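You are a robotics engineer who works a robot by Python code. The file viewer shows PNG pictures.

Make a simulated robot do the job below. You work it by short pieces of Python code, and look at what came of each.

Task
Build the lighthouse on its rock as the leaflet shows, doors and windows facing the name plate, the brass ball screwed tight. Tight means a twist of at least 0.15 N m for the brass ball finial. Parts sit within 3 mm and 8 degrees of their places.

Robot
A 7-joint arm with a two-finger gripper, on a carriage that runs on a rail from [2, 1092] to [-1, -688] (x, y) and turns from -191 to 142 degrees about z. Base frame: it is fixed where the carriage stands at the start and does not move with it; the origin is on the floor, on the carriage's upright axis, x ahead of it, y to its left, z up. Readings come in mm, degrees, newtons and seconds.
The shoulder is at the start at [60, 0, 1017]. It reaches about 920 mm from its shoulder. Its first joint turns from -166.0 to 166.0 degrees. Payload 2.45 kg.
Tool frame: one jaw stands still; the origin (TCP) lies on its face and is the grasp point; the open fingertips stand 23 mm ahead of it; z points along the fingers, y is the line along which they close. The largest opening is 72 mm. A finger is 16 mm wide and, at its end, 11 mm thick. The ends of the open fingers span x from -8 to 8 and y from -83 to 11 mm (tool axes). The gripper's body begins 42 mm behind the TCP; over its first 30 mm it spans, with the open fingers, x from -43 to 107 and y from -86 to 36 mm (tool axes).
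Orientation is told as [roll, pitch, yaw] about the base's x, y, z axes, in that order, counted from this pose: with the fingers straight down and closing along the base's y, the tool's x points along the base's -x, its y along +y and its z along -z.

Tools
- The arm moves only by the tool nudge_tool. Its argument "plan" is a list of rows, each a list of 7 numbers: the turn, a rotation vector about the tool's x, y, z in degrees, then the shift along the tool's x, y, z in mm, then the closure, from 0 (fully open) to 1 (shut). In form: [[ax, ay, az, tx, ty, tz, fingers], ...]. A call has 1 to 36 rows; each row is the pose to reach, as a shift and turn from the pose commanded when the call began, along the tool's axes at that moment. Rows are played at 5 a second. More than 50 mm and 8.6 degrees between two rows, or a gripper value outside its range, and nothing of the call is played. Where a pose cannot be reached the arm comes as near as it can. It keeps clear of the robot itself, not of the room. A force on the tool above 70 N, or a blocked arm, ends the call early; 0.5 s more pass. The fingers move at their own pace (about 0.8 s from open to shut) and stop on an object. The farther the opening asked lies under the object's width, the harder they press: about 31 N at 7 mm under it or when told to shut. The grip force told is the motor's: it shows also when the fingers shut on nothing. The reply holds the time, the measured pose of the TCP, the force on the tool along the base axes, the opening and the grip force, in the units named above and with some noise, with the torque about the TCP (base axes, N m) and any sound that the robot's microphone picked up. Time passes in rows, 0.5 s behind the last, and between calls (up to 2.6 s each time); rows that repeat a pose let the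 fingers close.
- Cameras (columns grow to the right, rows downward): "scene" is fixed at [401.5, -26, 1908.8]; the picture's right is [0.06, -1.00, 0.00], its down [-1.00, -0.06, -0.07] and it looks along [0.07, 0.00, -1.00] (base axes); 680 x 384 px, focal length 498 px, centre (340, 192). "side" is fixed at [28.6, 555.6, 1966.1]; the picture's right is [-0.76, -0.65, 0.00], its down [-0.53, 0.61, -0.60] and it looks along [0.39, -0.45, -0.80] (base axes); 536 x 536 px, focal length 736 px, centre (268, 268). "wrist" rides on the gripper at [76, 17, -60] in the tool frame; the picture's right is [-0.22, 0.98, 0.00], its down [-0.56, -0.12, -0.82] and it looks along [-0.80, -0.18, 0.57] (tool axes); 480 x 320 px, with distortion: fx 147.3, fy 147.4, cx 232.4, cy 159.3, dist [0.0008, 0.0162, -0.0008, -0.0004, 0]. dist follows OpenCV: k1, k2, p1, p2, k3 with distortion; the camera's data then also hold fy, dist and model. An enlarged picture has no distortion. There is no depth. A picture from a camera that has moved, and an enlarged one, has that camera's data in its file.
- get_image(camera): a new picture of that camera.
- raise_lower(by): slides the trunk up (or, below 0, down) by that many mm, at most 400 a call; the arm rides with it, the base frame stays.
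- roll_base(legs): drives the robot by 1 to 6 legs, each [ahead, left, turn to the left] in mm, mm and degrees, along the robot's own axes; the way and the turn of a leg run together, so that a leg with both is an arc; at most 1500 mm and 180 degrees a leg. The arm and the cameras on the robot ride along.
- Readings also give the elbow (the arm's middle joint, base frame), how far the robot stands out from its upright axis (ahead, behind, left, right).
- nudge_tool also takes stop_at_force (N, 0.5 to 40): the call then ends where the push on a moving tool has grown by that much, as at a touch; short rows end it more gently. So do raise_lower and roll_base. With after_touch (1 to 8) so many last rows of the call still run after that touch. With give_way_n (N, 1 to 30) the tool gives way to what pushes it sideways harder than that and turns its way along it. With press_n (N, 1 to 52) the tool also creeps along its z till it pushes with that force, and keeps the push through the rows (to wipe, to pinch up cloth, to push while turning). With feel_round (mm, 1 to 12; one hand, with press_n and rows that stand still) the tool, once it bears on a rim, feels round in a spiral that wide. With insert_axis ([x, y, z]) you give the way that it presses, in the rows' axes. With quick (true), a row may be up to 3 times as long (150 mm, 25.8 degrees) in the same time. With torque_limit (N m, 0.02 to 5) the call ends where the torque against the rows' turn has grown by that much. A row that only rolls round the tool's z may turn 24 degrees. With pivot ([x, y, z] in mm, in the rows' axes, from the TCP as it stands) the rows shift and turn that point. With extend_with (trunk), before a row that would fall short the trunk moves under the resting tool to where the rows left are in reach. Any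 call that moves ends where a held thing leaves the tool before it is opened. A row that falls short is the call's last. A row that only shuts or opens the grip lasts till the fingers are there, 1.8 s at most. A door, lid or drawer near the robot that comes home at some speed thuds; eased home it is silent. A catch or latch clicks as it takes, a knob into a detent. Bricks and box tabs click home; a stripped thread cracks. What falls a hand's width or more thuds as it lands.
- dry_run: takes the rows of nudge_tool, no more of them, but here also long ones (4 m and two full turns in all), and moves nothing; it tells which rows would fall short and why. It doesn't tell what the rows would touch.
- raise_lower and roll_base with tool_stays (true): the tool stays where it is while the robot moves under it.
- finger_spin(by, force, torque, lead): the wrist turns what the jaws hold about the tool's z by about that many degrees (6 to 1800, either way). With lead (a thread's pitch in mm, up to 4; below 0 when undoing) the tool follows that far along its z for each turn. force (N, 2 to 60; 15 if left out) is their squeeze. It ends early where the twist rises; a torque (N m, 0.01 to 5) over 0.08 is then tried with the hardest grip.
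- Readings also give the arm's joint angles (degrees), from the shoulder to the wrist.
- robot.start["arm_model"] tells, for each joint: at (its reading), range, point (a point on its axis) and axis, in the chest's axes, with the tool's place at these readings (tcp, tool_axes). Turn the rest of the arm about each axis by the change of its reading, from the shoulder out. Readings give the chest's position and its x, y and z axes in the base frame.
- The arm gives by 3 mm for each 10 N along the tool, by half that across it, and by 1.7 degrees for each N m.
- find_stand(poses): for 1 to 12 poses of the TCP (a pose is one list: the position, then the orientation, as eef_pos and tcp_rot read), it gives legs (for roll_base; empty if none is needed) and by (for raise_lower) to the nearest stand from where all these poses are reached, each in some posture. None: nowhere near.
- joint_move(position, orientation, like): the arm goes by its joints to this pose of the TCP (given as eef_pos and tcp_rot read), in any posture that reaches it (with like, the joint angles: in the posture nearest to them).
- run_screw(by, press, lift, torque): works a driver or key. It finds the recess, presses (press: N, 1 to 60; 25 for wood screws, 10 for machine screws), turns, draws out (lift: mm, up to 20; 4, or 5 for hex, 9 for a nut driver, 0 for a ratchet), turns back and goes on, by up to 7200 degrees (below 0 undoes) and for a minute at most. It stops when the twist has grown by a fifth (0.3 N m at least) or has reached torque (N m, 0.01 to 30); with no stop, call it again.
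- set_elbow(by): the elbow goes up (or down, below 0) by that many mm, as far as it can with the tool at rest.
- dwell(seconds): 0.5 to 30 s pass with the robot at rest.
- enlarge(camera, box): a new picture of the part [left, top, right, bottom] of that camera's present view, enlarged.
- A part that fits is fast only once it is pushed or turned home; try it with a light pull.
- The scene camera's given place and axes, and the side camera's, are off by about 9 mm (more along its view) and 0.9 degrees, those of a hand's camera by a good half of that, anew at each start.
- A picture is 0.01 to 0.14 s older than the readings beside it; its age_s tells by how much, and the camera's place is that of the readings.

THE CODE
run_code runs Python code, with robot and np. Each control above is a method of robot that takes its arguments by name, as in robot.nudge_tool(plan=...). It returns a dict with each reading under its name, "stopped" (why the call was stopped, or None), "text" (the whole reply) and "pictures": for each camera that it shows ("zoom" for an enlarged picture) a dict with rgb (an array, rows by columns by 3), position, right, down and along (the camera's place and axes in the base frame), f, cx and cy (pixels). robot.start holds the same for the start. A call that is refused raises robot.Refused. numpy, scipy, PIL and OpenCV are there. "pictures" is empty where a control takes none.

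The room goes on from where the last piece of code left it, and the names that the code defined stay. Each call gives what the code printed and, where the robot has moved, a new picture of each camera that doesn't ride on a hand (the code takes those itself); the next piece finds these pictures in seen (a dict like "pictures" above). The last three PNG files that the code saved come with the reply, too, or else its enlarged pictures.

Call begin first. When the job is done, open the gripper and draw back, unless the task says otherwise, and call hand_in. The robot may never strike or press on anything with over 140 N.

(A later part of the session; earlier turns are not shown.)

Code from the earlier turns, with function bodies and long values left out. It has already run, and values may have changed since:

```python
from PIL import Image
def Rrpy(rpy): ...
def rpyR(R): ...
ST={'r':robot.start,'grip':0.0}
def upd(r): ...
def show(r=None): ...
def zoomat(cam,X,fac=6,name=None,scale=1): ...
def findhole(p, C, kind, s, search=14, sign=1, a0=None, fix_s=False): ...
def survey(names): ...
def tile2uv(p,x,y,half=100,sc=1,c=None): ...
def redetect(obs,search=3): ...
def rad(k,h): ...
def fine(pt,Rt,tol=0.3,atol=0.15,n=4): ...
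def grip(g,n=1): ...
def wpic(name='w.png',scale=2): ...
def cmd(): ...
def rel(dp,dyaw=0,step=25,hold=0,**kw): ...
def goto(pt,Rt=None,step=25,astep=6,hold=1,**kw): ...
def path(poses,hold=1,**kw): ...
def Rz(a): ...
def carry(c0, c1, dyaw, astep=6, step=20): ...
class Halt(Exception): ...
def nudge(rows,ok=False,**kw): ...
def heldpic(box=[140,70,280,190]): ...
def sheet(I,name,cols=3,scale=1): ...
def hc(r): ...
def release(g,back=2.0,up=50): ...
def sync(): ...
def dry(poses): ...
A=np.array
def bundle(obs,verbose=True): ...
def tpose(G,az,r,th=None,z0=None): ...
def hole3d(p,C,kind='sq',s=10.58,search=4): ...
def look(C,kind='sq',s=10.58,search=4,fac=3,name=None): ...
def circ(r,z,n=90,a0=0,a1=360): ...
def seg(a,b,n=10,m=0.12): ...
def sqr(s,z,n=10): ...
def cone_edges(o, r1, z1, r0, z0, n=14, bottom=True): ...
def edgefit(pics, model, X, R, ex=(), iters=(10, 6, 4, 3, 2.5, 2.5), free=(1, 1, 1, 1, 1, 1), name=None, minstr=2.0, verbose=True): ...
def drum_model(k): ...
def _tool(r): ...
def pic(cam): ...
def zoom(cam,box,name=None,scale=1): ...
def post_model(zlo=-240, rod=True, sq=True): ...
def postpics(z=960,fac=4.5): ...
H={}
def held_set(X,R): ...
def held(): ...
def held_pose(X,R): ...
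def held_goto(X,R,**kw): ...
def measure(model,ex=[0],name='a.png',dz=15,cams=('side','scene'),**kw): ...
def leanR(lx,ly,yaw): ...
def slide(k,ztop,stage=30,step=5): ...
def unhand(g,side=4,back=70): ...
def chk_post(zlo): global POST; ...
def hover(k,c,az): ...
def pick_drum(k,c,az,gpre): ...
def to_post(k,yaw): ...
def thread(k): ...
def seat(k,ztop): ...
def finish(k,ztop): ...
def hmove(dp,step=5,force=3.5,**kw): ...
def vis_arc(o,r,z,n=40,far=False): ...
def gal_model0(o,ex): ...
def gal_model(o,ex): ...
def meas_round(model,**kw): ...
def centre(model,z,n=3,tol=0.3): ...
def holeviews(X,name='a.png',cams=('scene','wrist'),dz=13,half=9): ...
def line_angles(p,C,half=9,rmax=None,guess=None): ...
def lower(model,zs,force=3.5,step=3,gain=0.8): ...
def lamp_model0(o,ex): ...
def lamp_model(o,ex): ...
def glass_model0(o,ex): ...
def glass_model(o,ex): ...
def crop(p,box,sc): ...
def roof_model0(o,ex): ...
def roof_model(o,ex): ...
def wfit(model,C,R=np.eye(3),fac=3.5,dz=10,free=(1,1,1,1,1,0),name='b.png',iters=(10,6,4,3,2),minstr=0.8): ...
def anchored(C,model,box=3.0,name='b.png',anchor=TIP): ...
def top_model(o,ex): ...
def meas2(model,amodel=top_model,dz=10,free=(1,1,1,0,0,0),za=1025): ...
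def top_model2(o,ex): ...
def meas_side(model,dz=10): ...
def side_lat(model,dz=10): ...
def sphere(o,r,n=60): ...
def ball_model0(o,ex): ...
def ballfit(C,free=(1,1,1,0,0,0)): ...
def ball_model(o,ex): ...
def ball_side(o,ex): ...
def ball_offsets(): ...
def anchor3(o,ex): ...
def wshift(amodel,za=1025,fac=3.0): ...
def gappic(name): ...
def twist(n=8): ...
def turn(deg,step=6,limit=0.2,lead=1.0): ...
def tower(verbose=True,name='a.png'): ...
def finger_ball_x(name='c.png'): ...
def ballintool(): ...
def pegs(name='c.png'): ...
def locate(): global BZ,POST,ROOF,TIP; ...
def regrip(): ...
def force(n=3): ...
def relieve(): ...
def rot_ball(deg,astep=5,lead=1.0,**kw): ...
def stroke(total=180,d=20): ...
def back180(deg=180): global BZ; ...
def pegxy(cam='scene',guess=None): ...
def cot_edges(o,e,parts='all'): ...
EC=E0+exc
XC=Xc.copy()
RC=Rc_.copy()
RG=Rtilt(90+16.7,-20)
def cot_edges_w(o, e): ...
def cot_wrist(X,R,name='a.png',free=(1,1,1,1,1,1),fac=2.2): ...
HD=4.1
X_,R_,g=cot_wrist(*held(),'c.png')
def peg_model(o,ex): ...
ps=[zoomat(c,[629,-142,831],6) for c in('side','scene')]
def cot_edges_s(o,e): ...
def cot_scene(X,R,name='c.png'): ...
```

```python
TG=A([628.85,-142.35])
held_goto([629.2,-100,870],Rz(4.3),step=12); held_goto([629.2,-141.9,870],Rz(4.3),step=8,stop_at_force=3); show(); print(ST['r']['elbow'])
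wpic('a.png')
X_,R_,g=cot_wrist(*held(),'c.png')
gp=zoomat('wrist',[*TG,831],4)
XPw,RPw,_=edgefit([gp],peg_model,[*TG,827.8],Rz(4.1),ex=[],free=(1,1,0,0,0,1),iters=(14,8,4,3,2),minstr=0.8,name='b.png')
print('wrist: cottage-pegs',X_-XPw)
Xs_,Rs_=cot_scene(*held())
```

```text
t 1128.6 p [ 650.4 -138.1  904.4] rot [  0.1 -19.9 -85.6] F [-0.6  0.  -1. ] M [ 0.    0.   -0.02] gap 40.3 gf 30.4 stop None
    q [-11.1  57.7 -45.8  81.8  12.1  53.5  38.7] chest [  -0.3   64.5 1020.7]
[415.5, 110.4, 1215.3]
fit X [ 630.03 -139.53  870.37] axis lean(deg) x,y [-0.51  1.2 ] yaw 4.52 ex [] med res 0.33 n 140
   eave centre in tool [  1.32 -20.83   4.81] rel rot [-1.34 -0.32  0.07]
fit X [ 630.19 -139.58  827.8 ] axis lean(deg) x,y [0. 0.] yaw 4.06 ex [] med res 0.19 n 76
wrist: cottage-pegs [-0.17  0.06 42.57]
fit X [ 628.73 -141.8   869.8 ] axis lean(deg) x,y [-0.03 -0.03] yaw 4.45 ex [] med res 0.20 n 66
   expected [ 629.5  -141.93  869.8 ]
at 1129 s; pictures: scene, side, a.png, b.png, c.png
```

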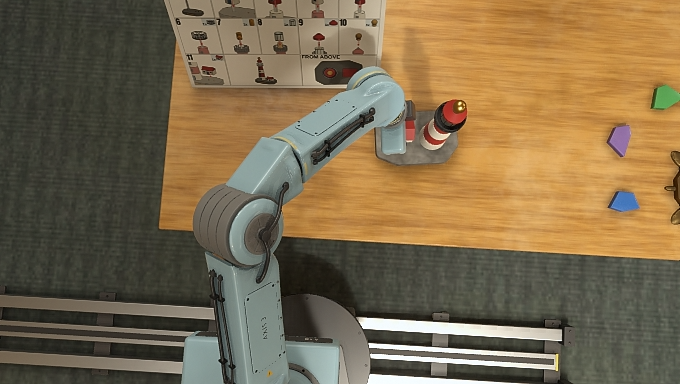

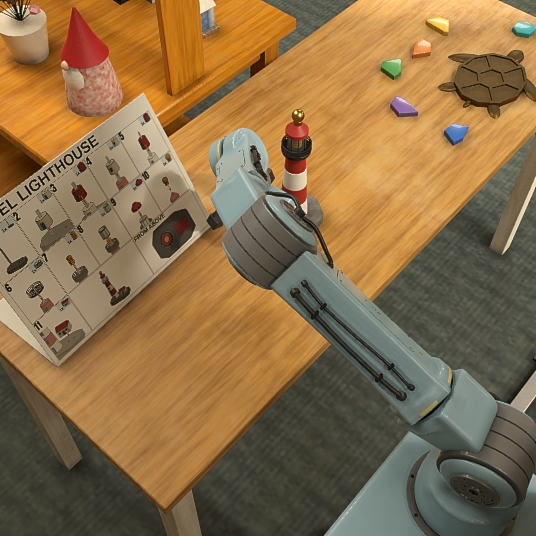

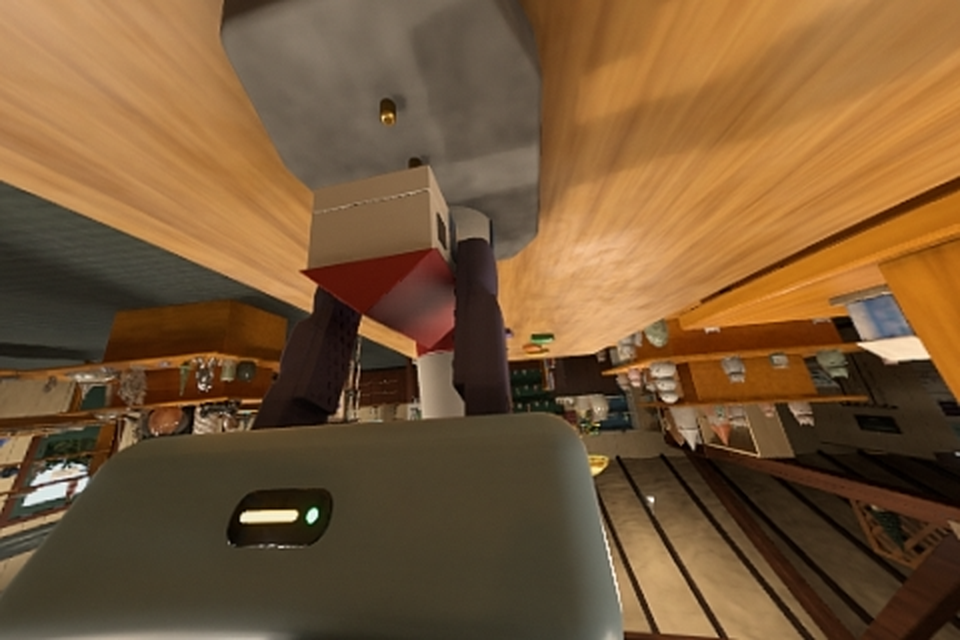

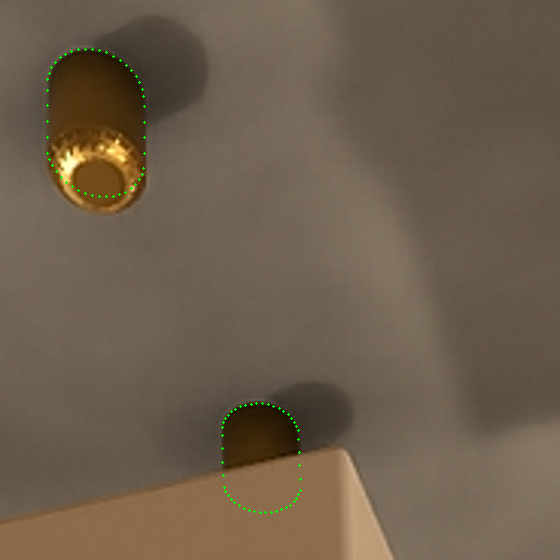

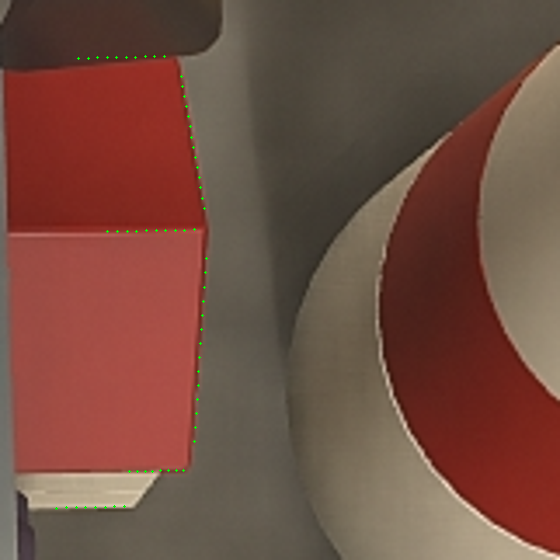

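```python
hmove([0.1,-0.3,-30],step=8,force=3)
Xs_,Rs_=cot_scene(*held())
d=TG-Xs_[:2];print('err',d)
if np.linalg.norm(d)>0.35:
    hmove([*np.clip(d*0.9,-1.5,1.5),0],force=3);Xs_,Rs_=cot_scene(*held());print('err',TG-Xs_[:2])
if np.linalg.norm(TG-Xs_[:2])<0.9:
    r=hmove([0,0,-9],step=1.5,force=3); print(held()[0]); print(force(3)[0])
    Xs_,Rs_=cot_scene(*held()); X_,R_,g=cot_wrist(*held(),'b.png'); wpic('a.png')
```

```text
t 1130.6 p [ 649.9 -138.9  874. ] rot [  0.2 -19.9 -85.8] F [ 0.6 -0.5 -0.9] M [-0.01 -0.01  0.  ] gap 40.3 gf 31.3 stop None
    q [-10.5  60.  -44.4  82.4  14.4  49.9  39.6] chest [  -0.4   64.6 1020.7]
fit X [ 628.77 -142.61  839.8 ] axis lean(deg) x,y [-0.03 -0.03] yaw 3.10 ex [] med res 0.26 n 59
   expected [ 629.6  -142.23  839.8 ]
err [0.08 0.26]
t 1132.8 p [ 650.5 -139.   865.9] rot [  0.2 -19.9 -85.8] F [ 0.5  0.9 -1. ] M [0.03 0.01 0.03] gap 40.3 gf 30.3 stop None
    q [-10.3  60.8 -44.   82.4  15.   49.1  39.9] chest [  -0.3   64.6 1020.7]
[ 629.6  -142.23  830.8 ]
[-0.27  0.03 -0.27]
fit X [ 629.18 -142.56  830.8 ] axis lean(deg) x,y [-0.03 -0.03] yaw 3.07 ex [] med res 0.28 n 58
   expected [ 629.6  -142.23  830.8 ]
fit X [ 630.12 -139.52  831.9 ] axis lean(deg) x,y [-0.24  1.44] yaw 4.00 ex [] med res 0.36 n 138
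   eave centre in tool [  1.64 -20.98   4.84] rel rot [-1.45 -0.04 -0.45]
at 1134 s; pictures: scene, side, c.png, b.png, a.png
```

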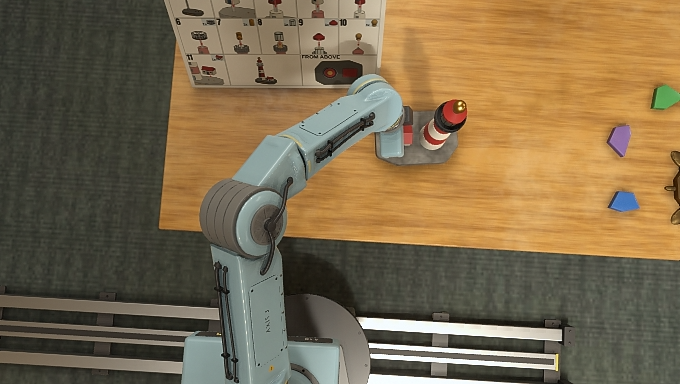

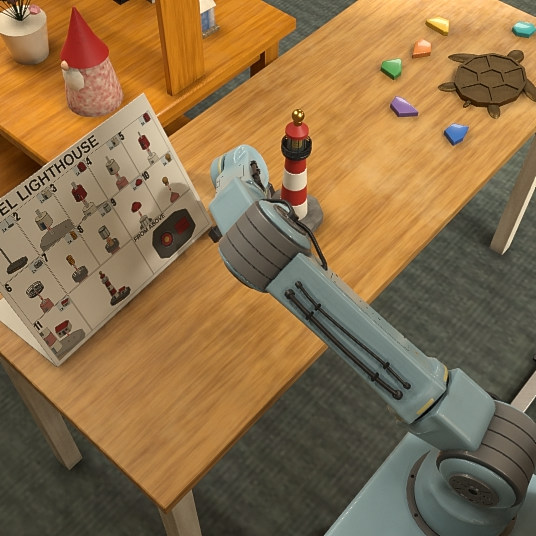

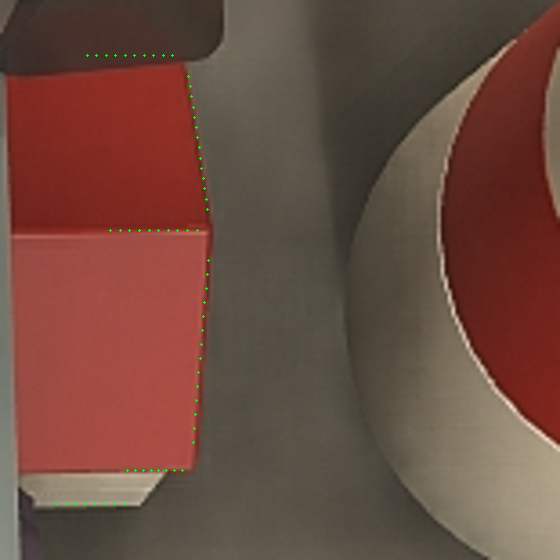

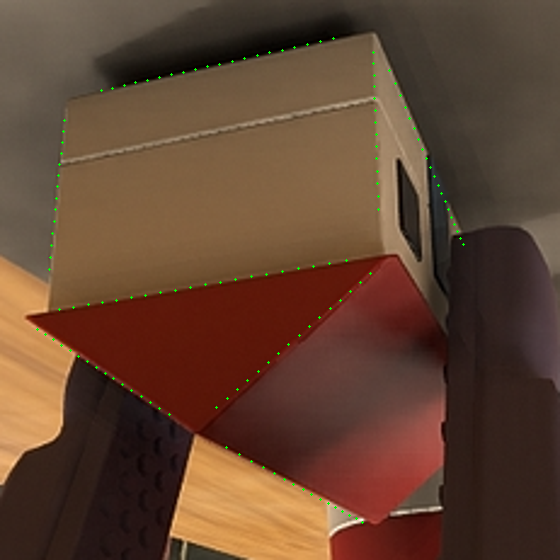

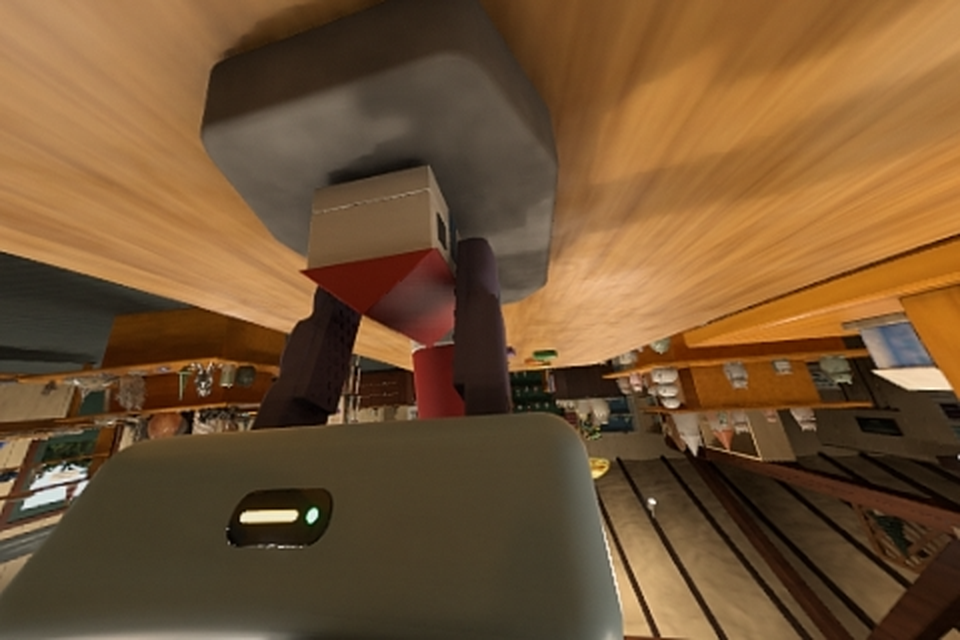

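```python
r=hmove([0,0,-6],step=1,force=4); print(held()[0]); print(force(3)[0])
X_,R_,g=cot_wrist(*held(),'b.png'); wpic('a.png')
```

```text
STOPPED: stopped in row 7: the force on the tool changed by as much as was asked; the commanded pose now lies on the row's line, as far along as the tool got
t 1136.2 p [ 650.2 -137.9  861.9] rot [ -0.3 -20.  -85.4] F [ 1.2 -0.7  0.8] M [-0.01 -0.01  0.01] gap 40.3 gf 30.6 stop stopped in row 7: the force on the tool changed by as much as was asked; the commanded pose now lies on the row's line, as far along as the tool got
    q [-10.2  61.2 -43.9  82.1  14.9  49.1  39.9] chest [  -0.4   64.6 1020.7]
[ 629.78 -141.91  826.97]
[0.7  0.1  0.63]
fit X [ 627.73 -141.06  827.04] axis lean(deg) x,y [0.5  1.71] yaw 3.52 ex [] med res 0.34 n 137
   eave centre in tool [  1.34 -21.31   4.97] rel rot [-1.66  0.34 -0.99]
at 1138 s; pictures: scene, side, b.png, a.png
```

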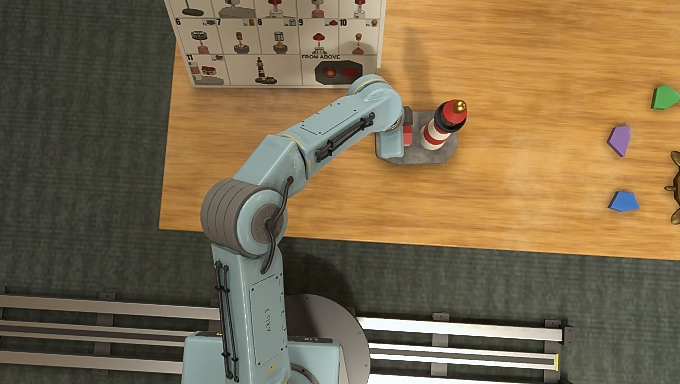

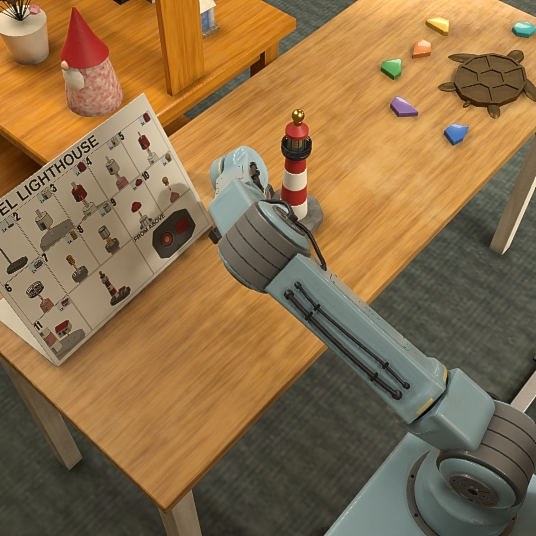

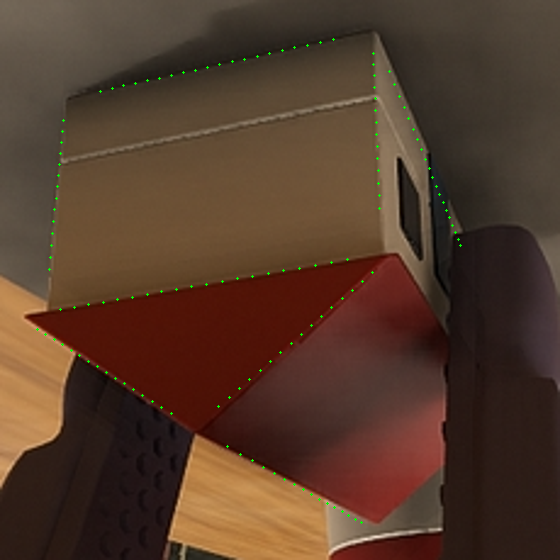

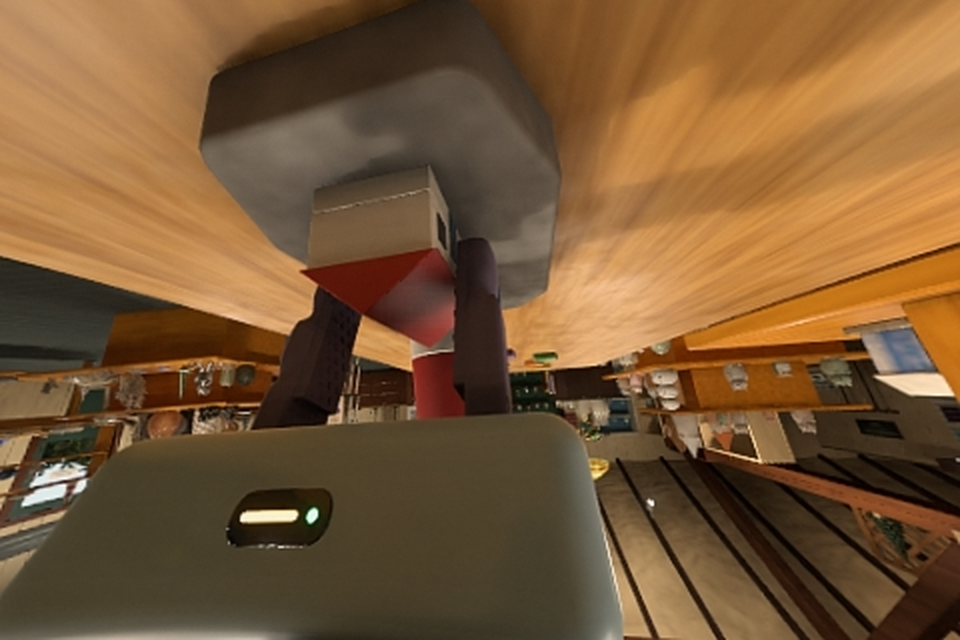

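```python
r=hmove([0,0,-2.0],step=0.7,force=7); print(held()[0]); print(force(2)[0])
if np.linalg.norm(force(2)[0])>3: hmove([0,0,1.5],force=20)
unhand(0.25,side=5,back=75)
wpic('a.png')
goto([560,0,1000],Rrpy([0,0,-80]),step=20); goto([400,0,1050],Rrpy([0,0,-80])); show()
ps=[zoomat(c,[*TG,850],6) for c in('side','scene')]
Xc2,Rc2,_=edgefit(ps,lambda o,ex:cot_edges(o,EC),[*TG,827.8],Rz(4.1),iters=(8,5,3,2,2),minstr=0.8,name='b.png')
Xt,Xb=tower(name='c.png')
```

```text
t 1139.3 p [ 650.2 -137.9  861.9] rot [ -0.2 -19.8 -85.5] F [0.1 0.  5.1] M [ 0.1  -0.02  0.02] gap 40.3 gf 30.8 stop None
    q [-10.1  61.2 -43.8  82.1  14.9  49.2  39.9] chest [  -0.6   64.6 1020.7]
[ 629.78 -141.91  824.97]
[-0.05 -0.75  4.65]
t 1142.1 p [ 650.3 -137.9  861.9] rot [ -0.3 -20.  -85.5] F [ 0.5 -0.7  0.9] M [0.05 0.   0.01] gap 40.3 gf 30.8 stop None
    q [-10.2  61.2 -43.9  82.1  14.9  49.2  39.9] chest [  -0.2   65.5 1020.6]
t 1147.0 p [ 651.8 -112.4  932.7] rot [ -0.3 -20.  -85.5] F [-0.8  1.  -0.9] M [ 0.   -0.02  0.02] gap 53.4 gf 0.0 stop None
    q [-14.2  55.5 -47.3  81.3   9.   57.7  40. ] chest [  -0.2   65.5 1020.7]
t 1151.6 p [ 399.9   -0.7 1050. ] rot [  0.    0.1 -80.1] F [0.2 1.1 0. ] M [-0.04  0.02 -0.02] gap 53.4 gf 0.1 stop None
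    q [-34.7   9.1 -50.4 126.2  -5.6  56.7  43.6] chest [  -0.1   65.5 1020.7]
fit X [ 628.48 -142.66  827.56] axis lean(deg) x,y [0.14 0.06] yaw 4.07 ex [] med res 0.27 n 349
fit X [ 635.32 -218.72 1061.99] axis lean(deg) x,y [0. 0.] yaw 0.00 ex [] med res 0.32 n 297
fit X [ 634.64 -218.37 1080.25] axis lean(deg) x,y [0. 0.] yaw 0.00 ex [] med res 0.38 n 160
at 1152 s; pictures: scene, side, a.png, b.png, c.png
```

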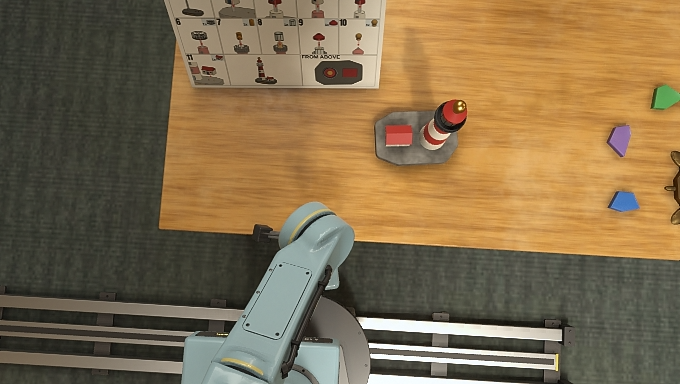

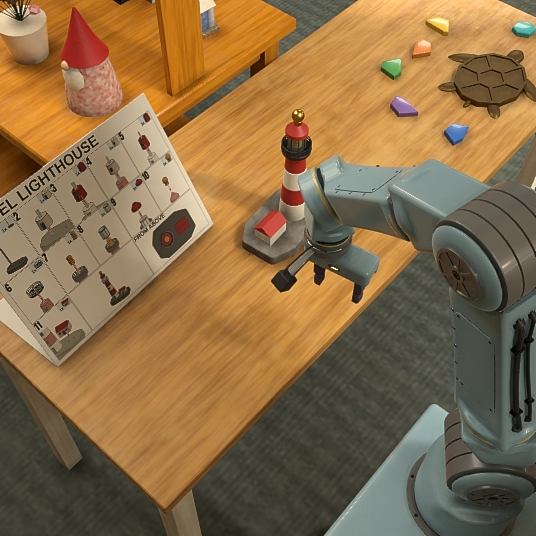

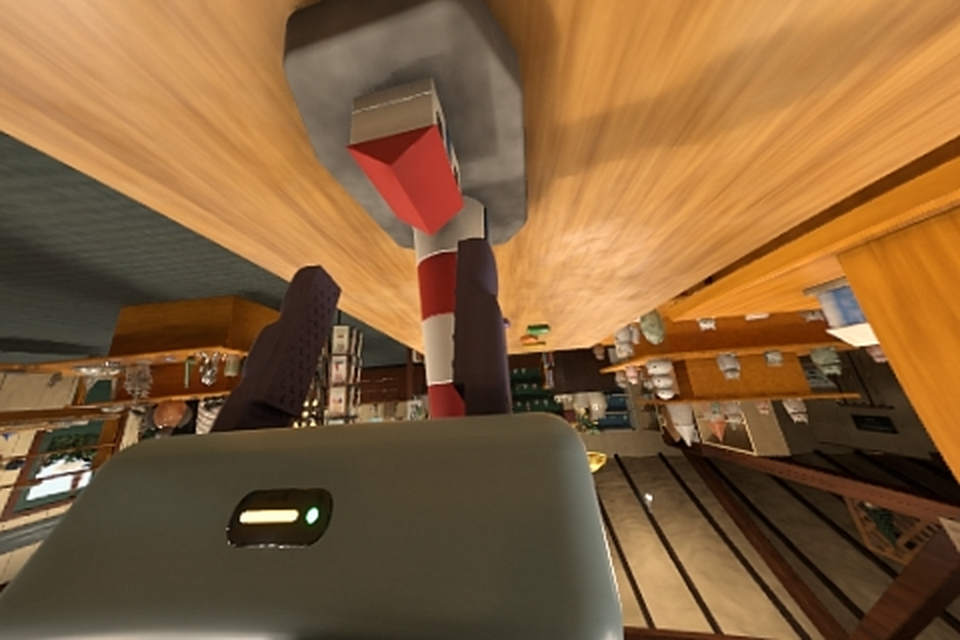

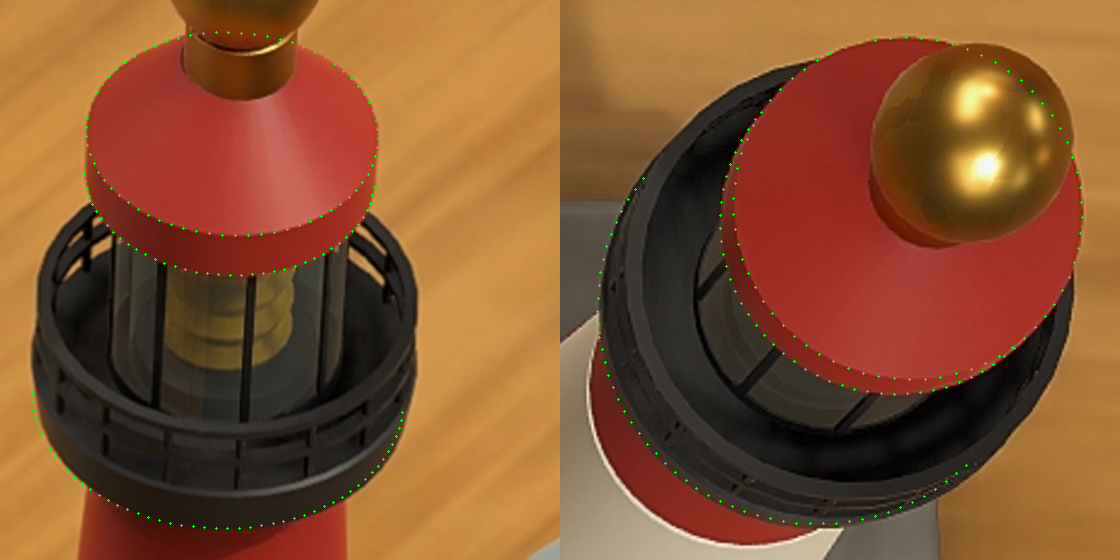

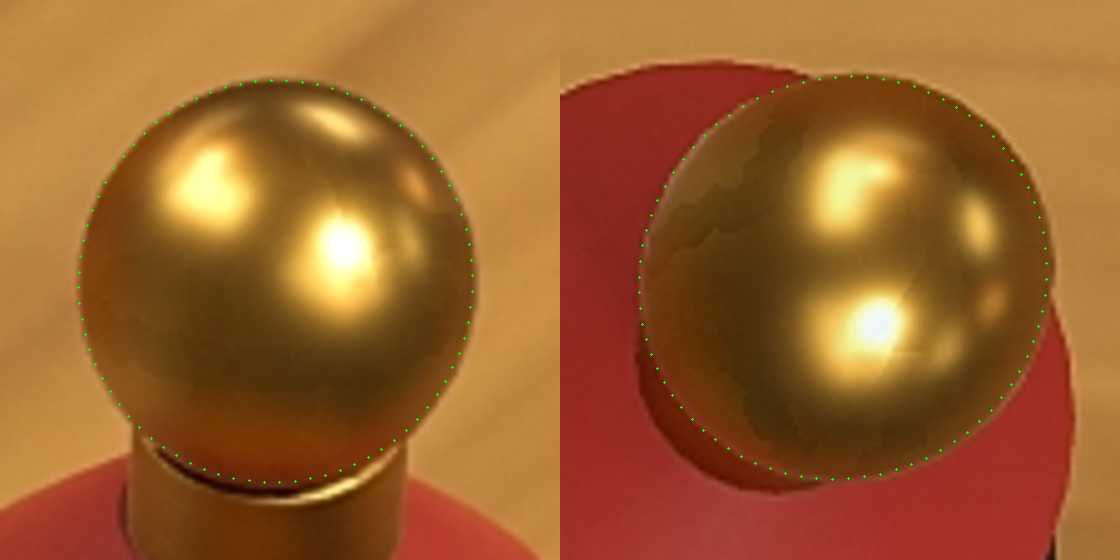

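```python
grip(0.0,2); goto([350,200,1100],Rrpy([0,0,-60])); upd(robot.dwell(seconds=3)); show()
a=robot.start['pictures']['scene']['rgb'];b=pic('scene')['rgb']
Image.fromarray(np.vstack([a,b]).astype(np.uint8)).resize((1020,1152),Image.LANCZOS).save('a.png')
a=robot.start['pictures']['side']['rgb'];b=pic('side')['rgb']
Image.fromarray(np.hstack([a,b]).astype(np.uint8)).save('b.png')
z=zoomat('side',[632,-185,930],2.8,'c.png',1.7)
```

```text
t 1157.9 p [ 350.7  201.4 1100.3] rot [  0.   -0.2 -60.3] F [-0.2  0.4  0.9] M [-0.02  0.01  0.03] gap 71.5 gf 0.1 stop None
    q [-55.9  -1.5 -30.4 124.7 -19.3  66.4  68.6] chest [  -0.2   65.5 1020.7]
at 1158 s; pictures: scene, side, a.png, b.png, c.png
```

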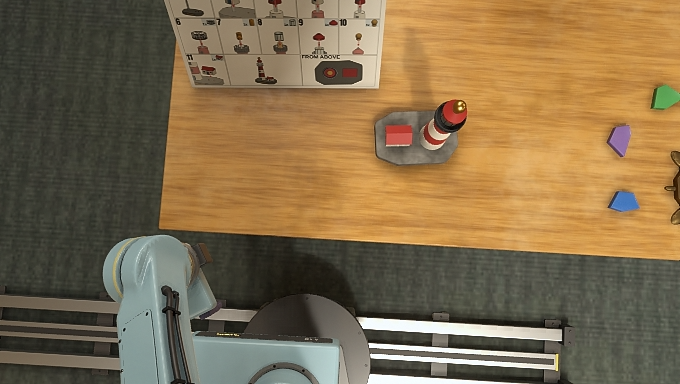

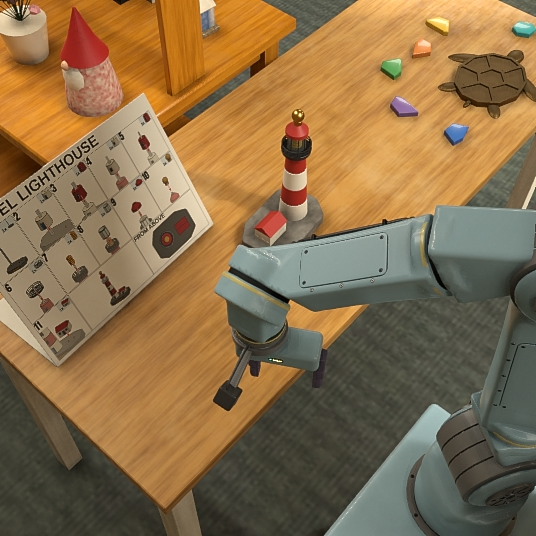

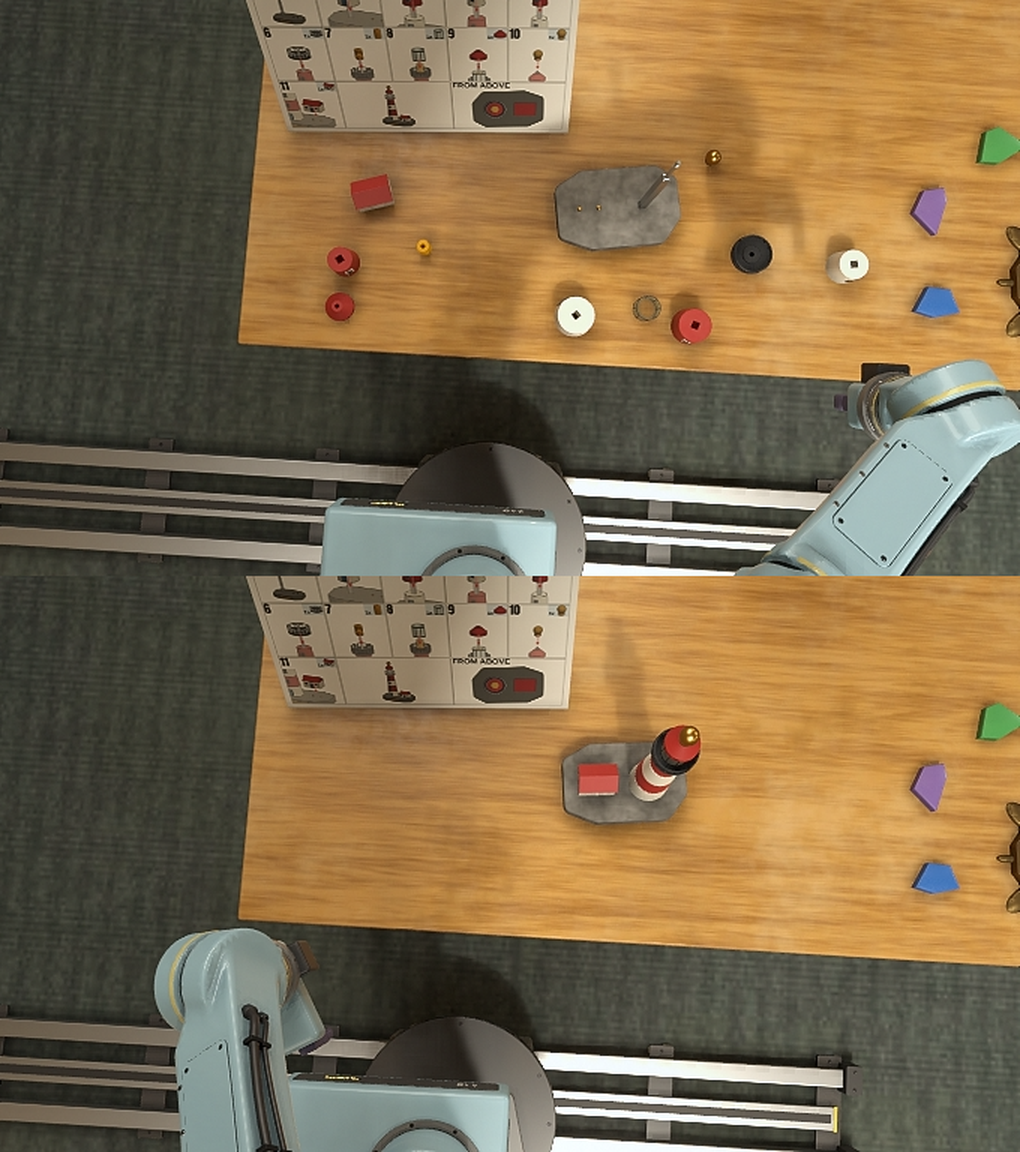

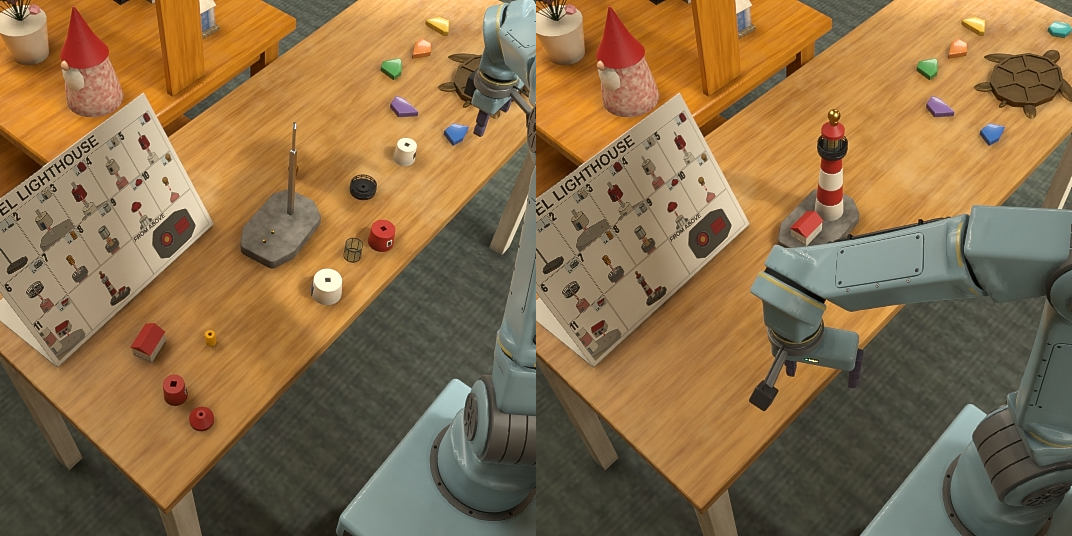

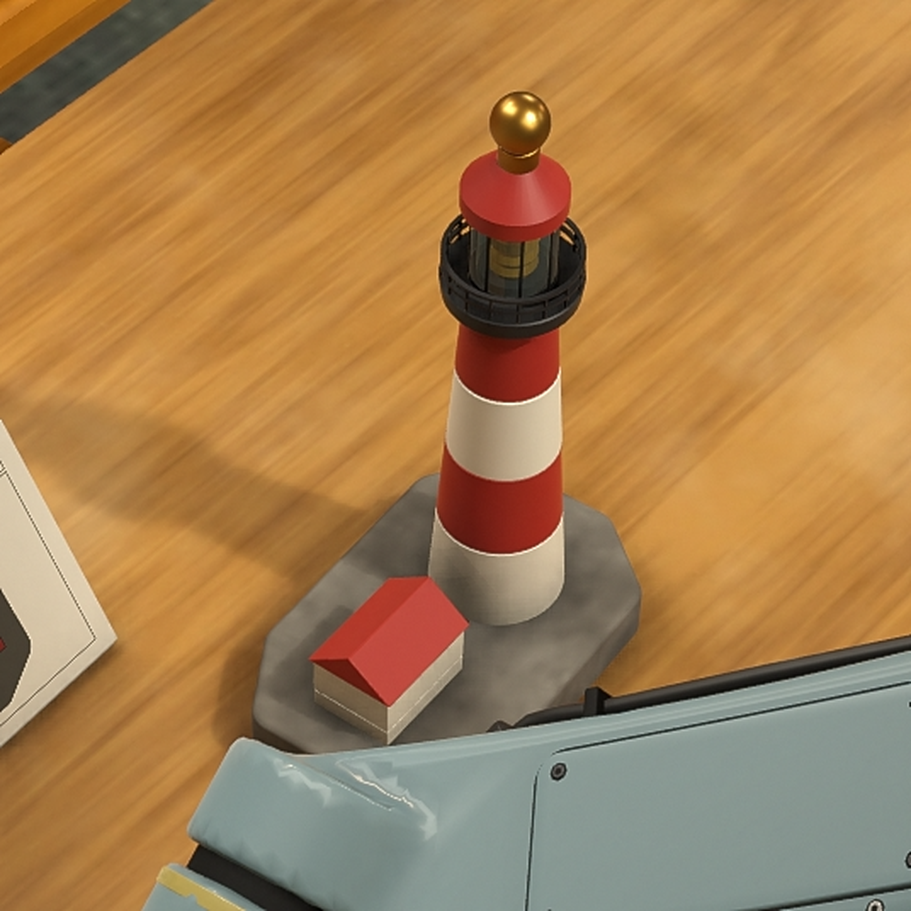

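Request:
hand_in()

```text
Handed in.
```

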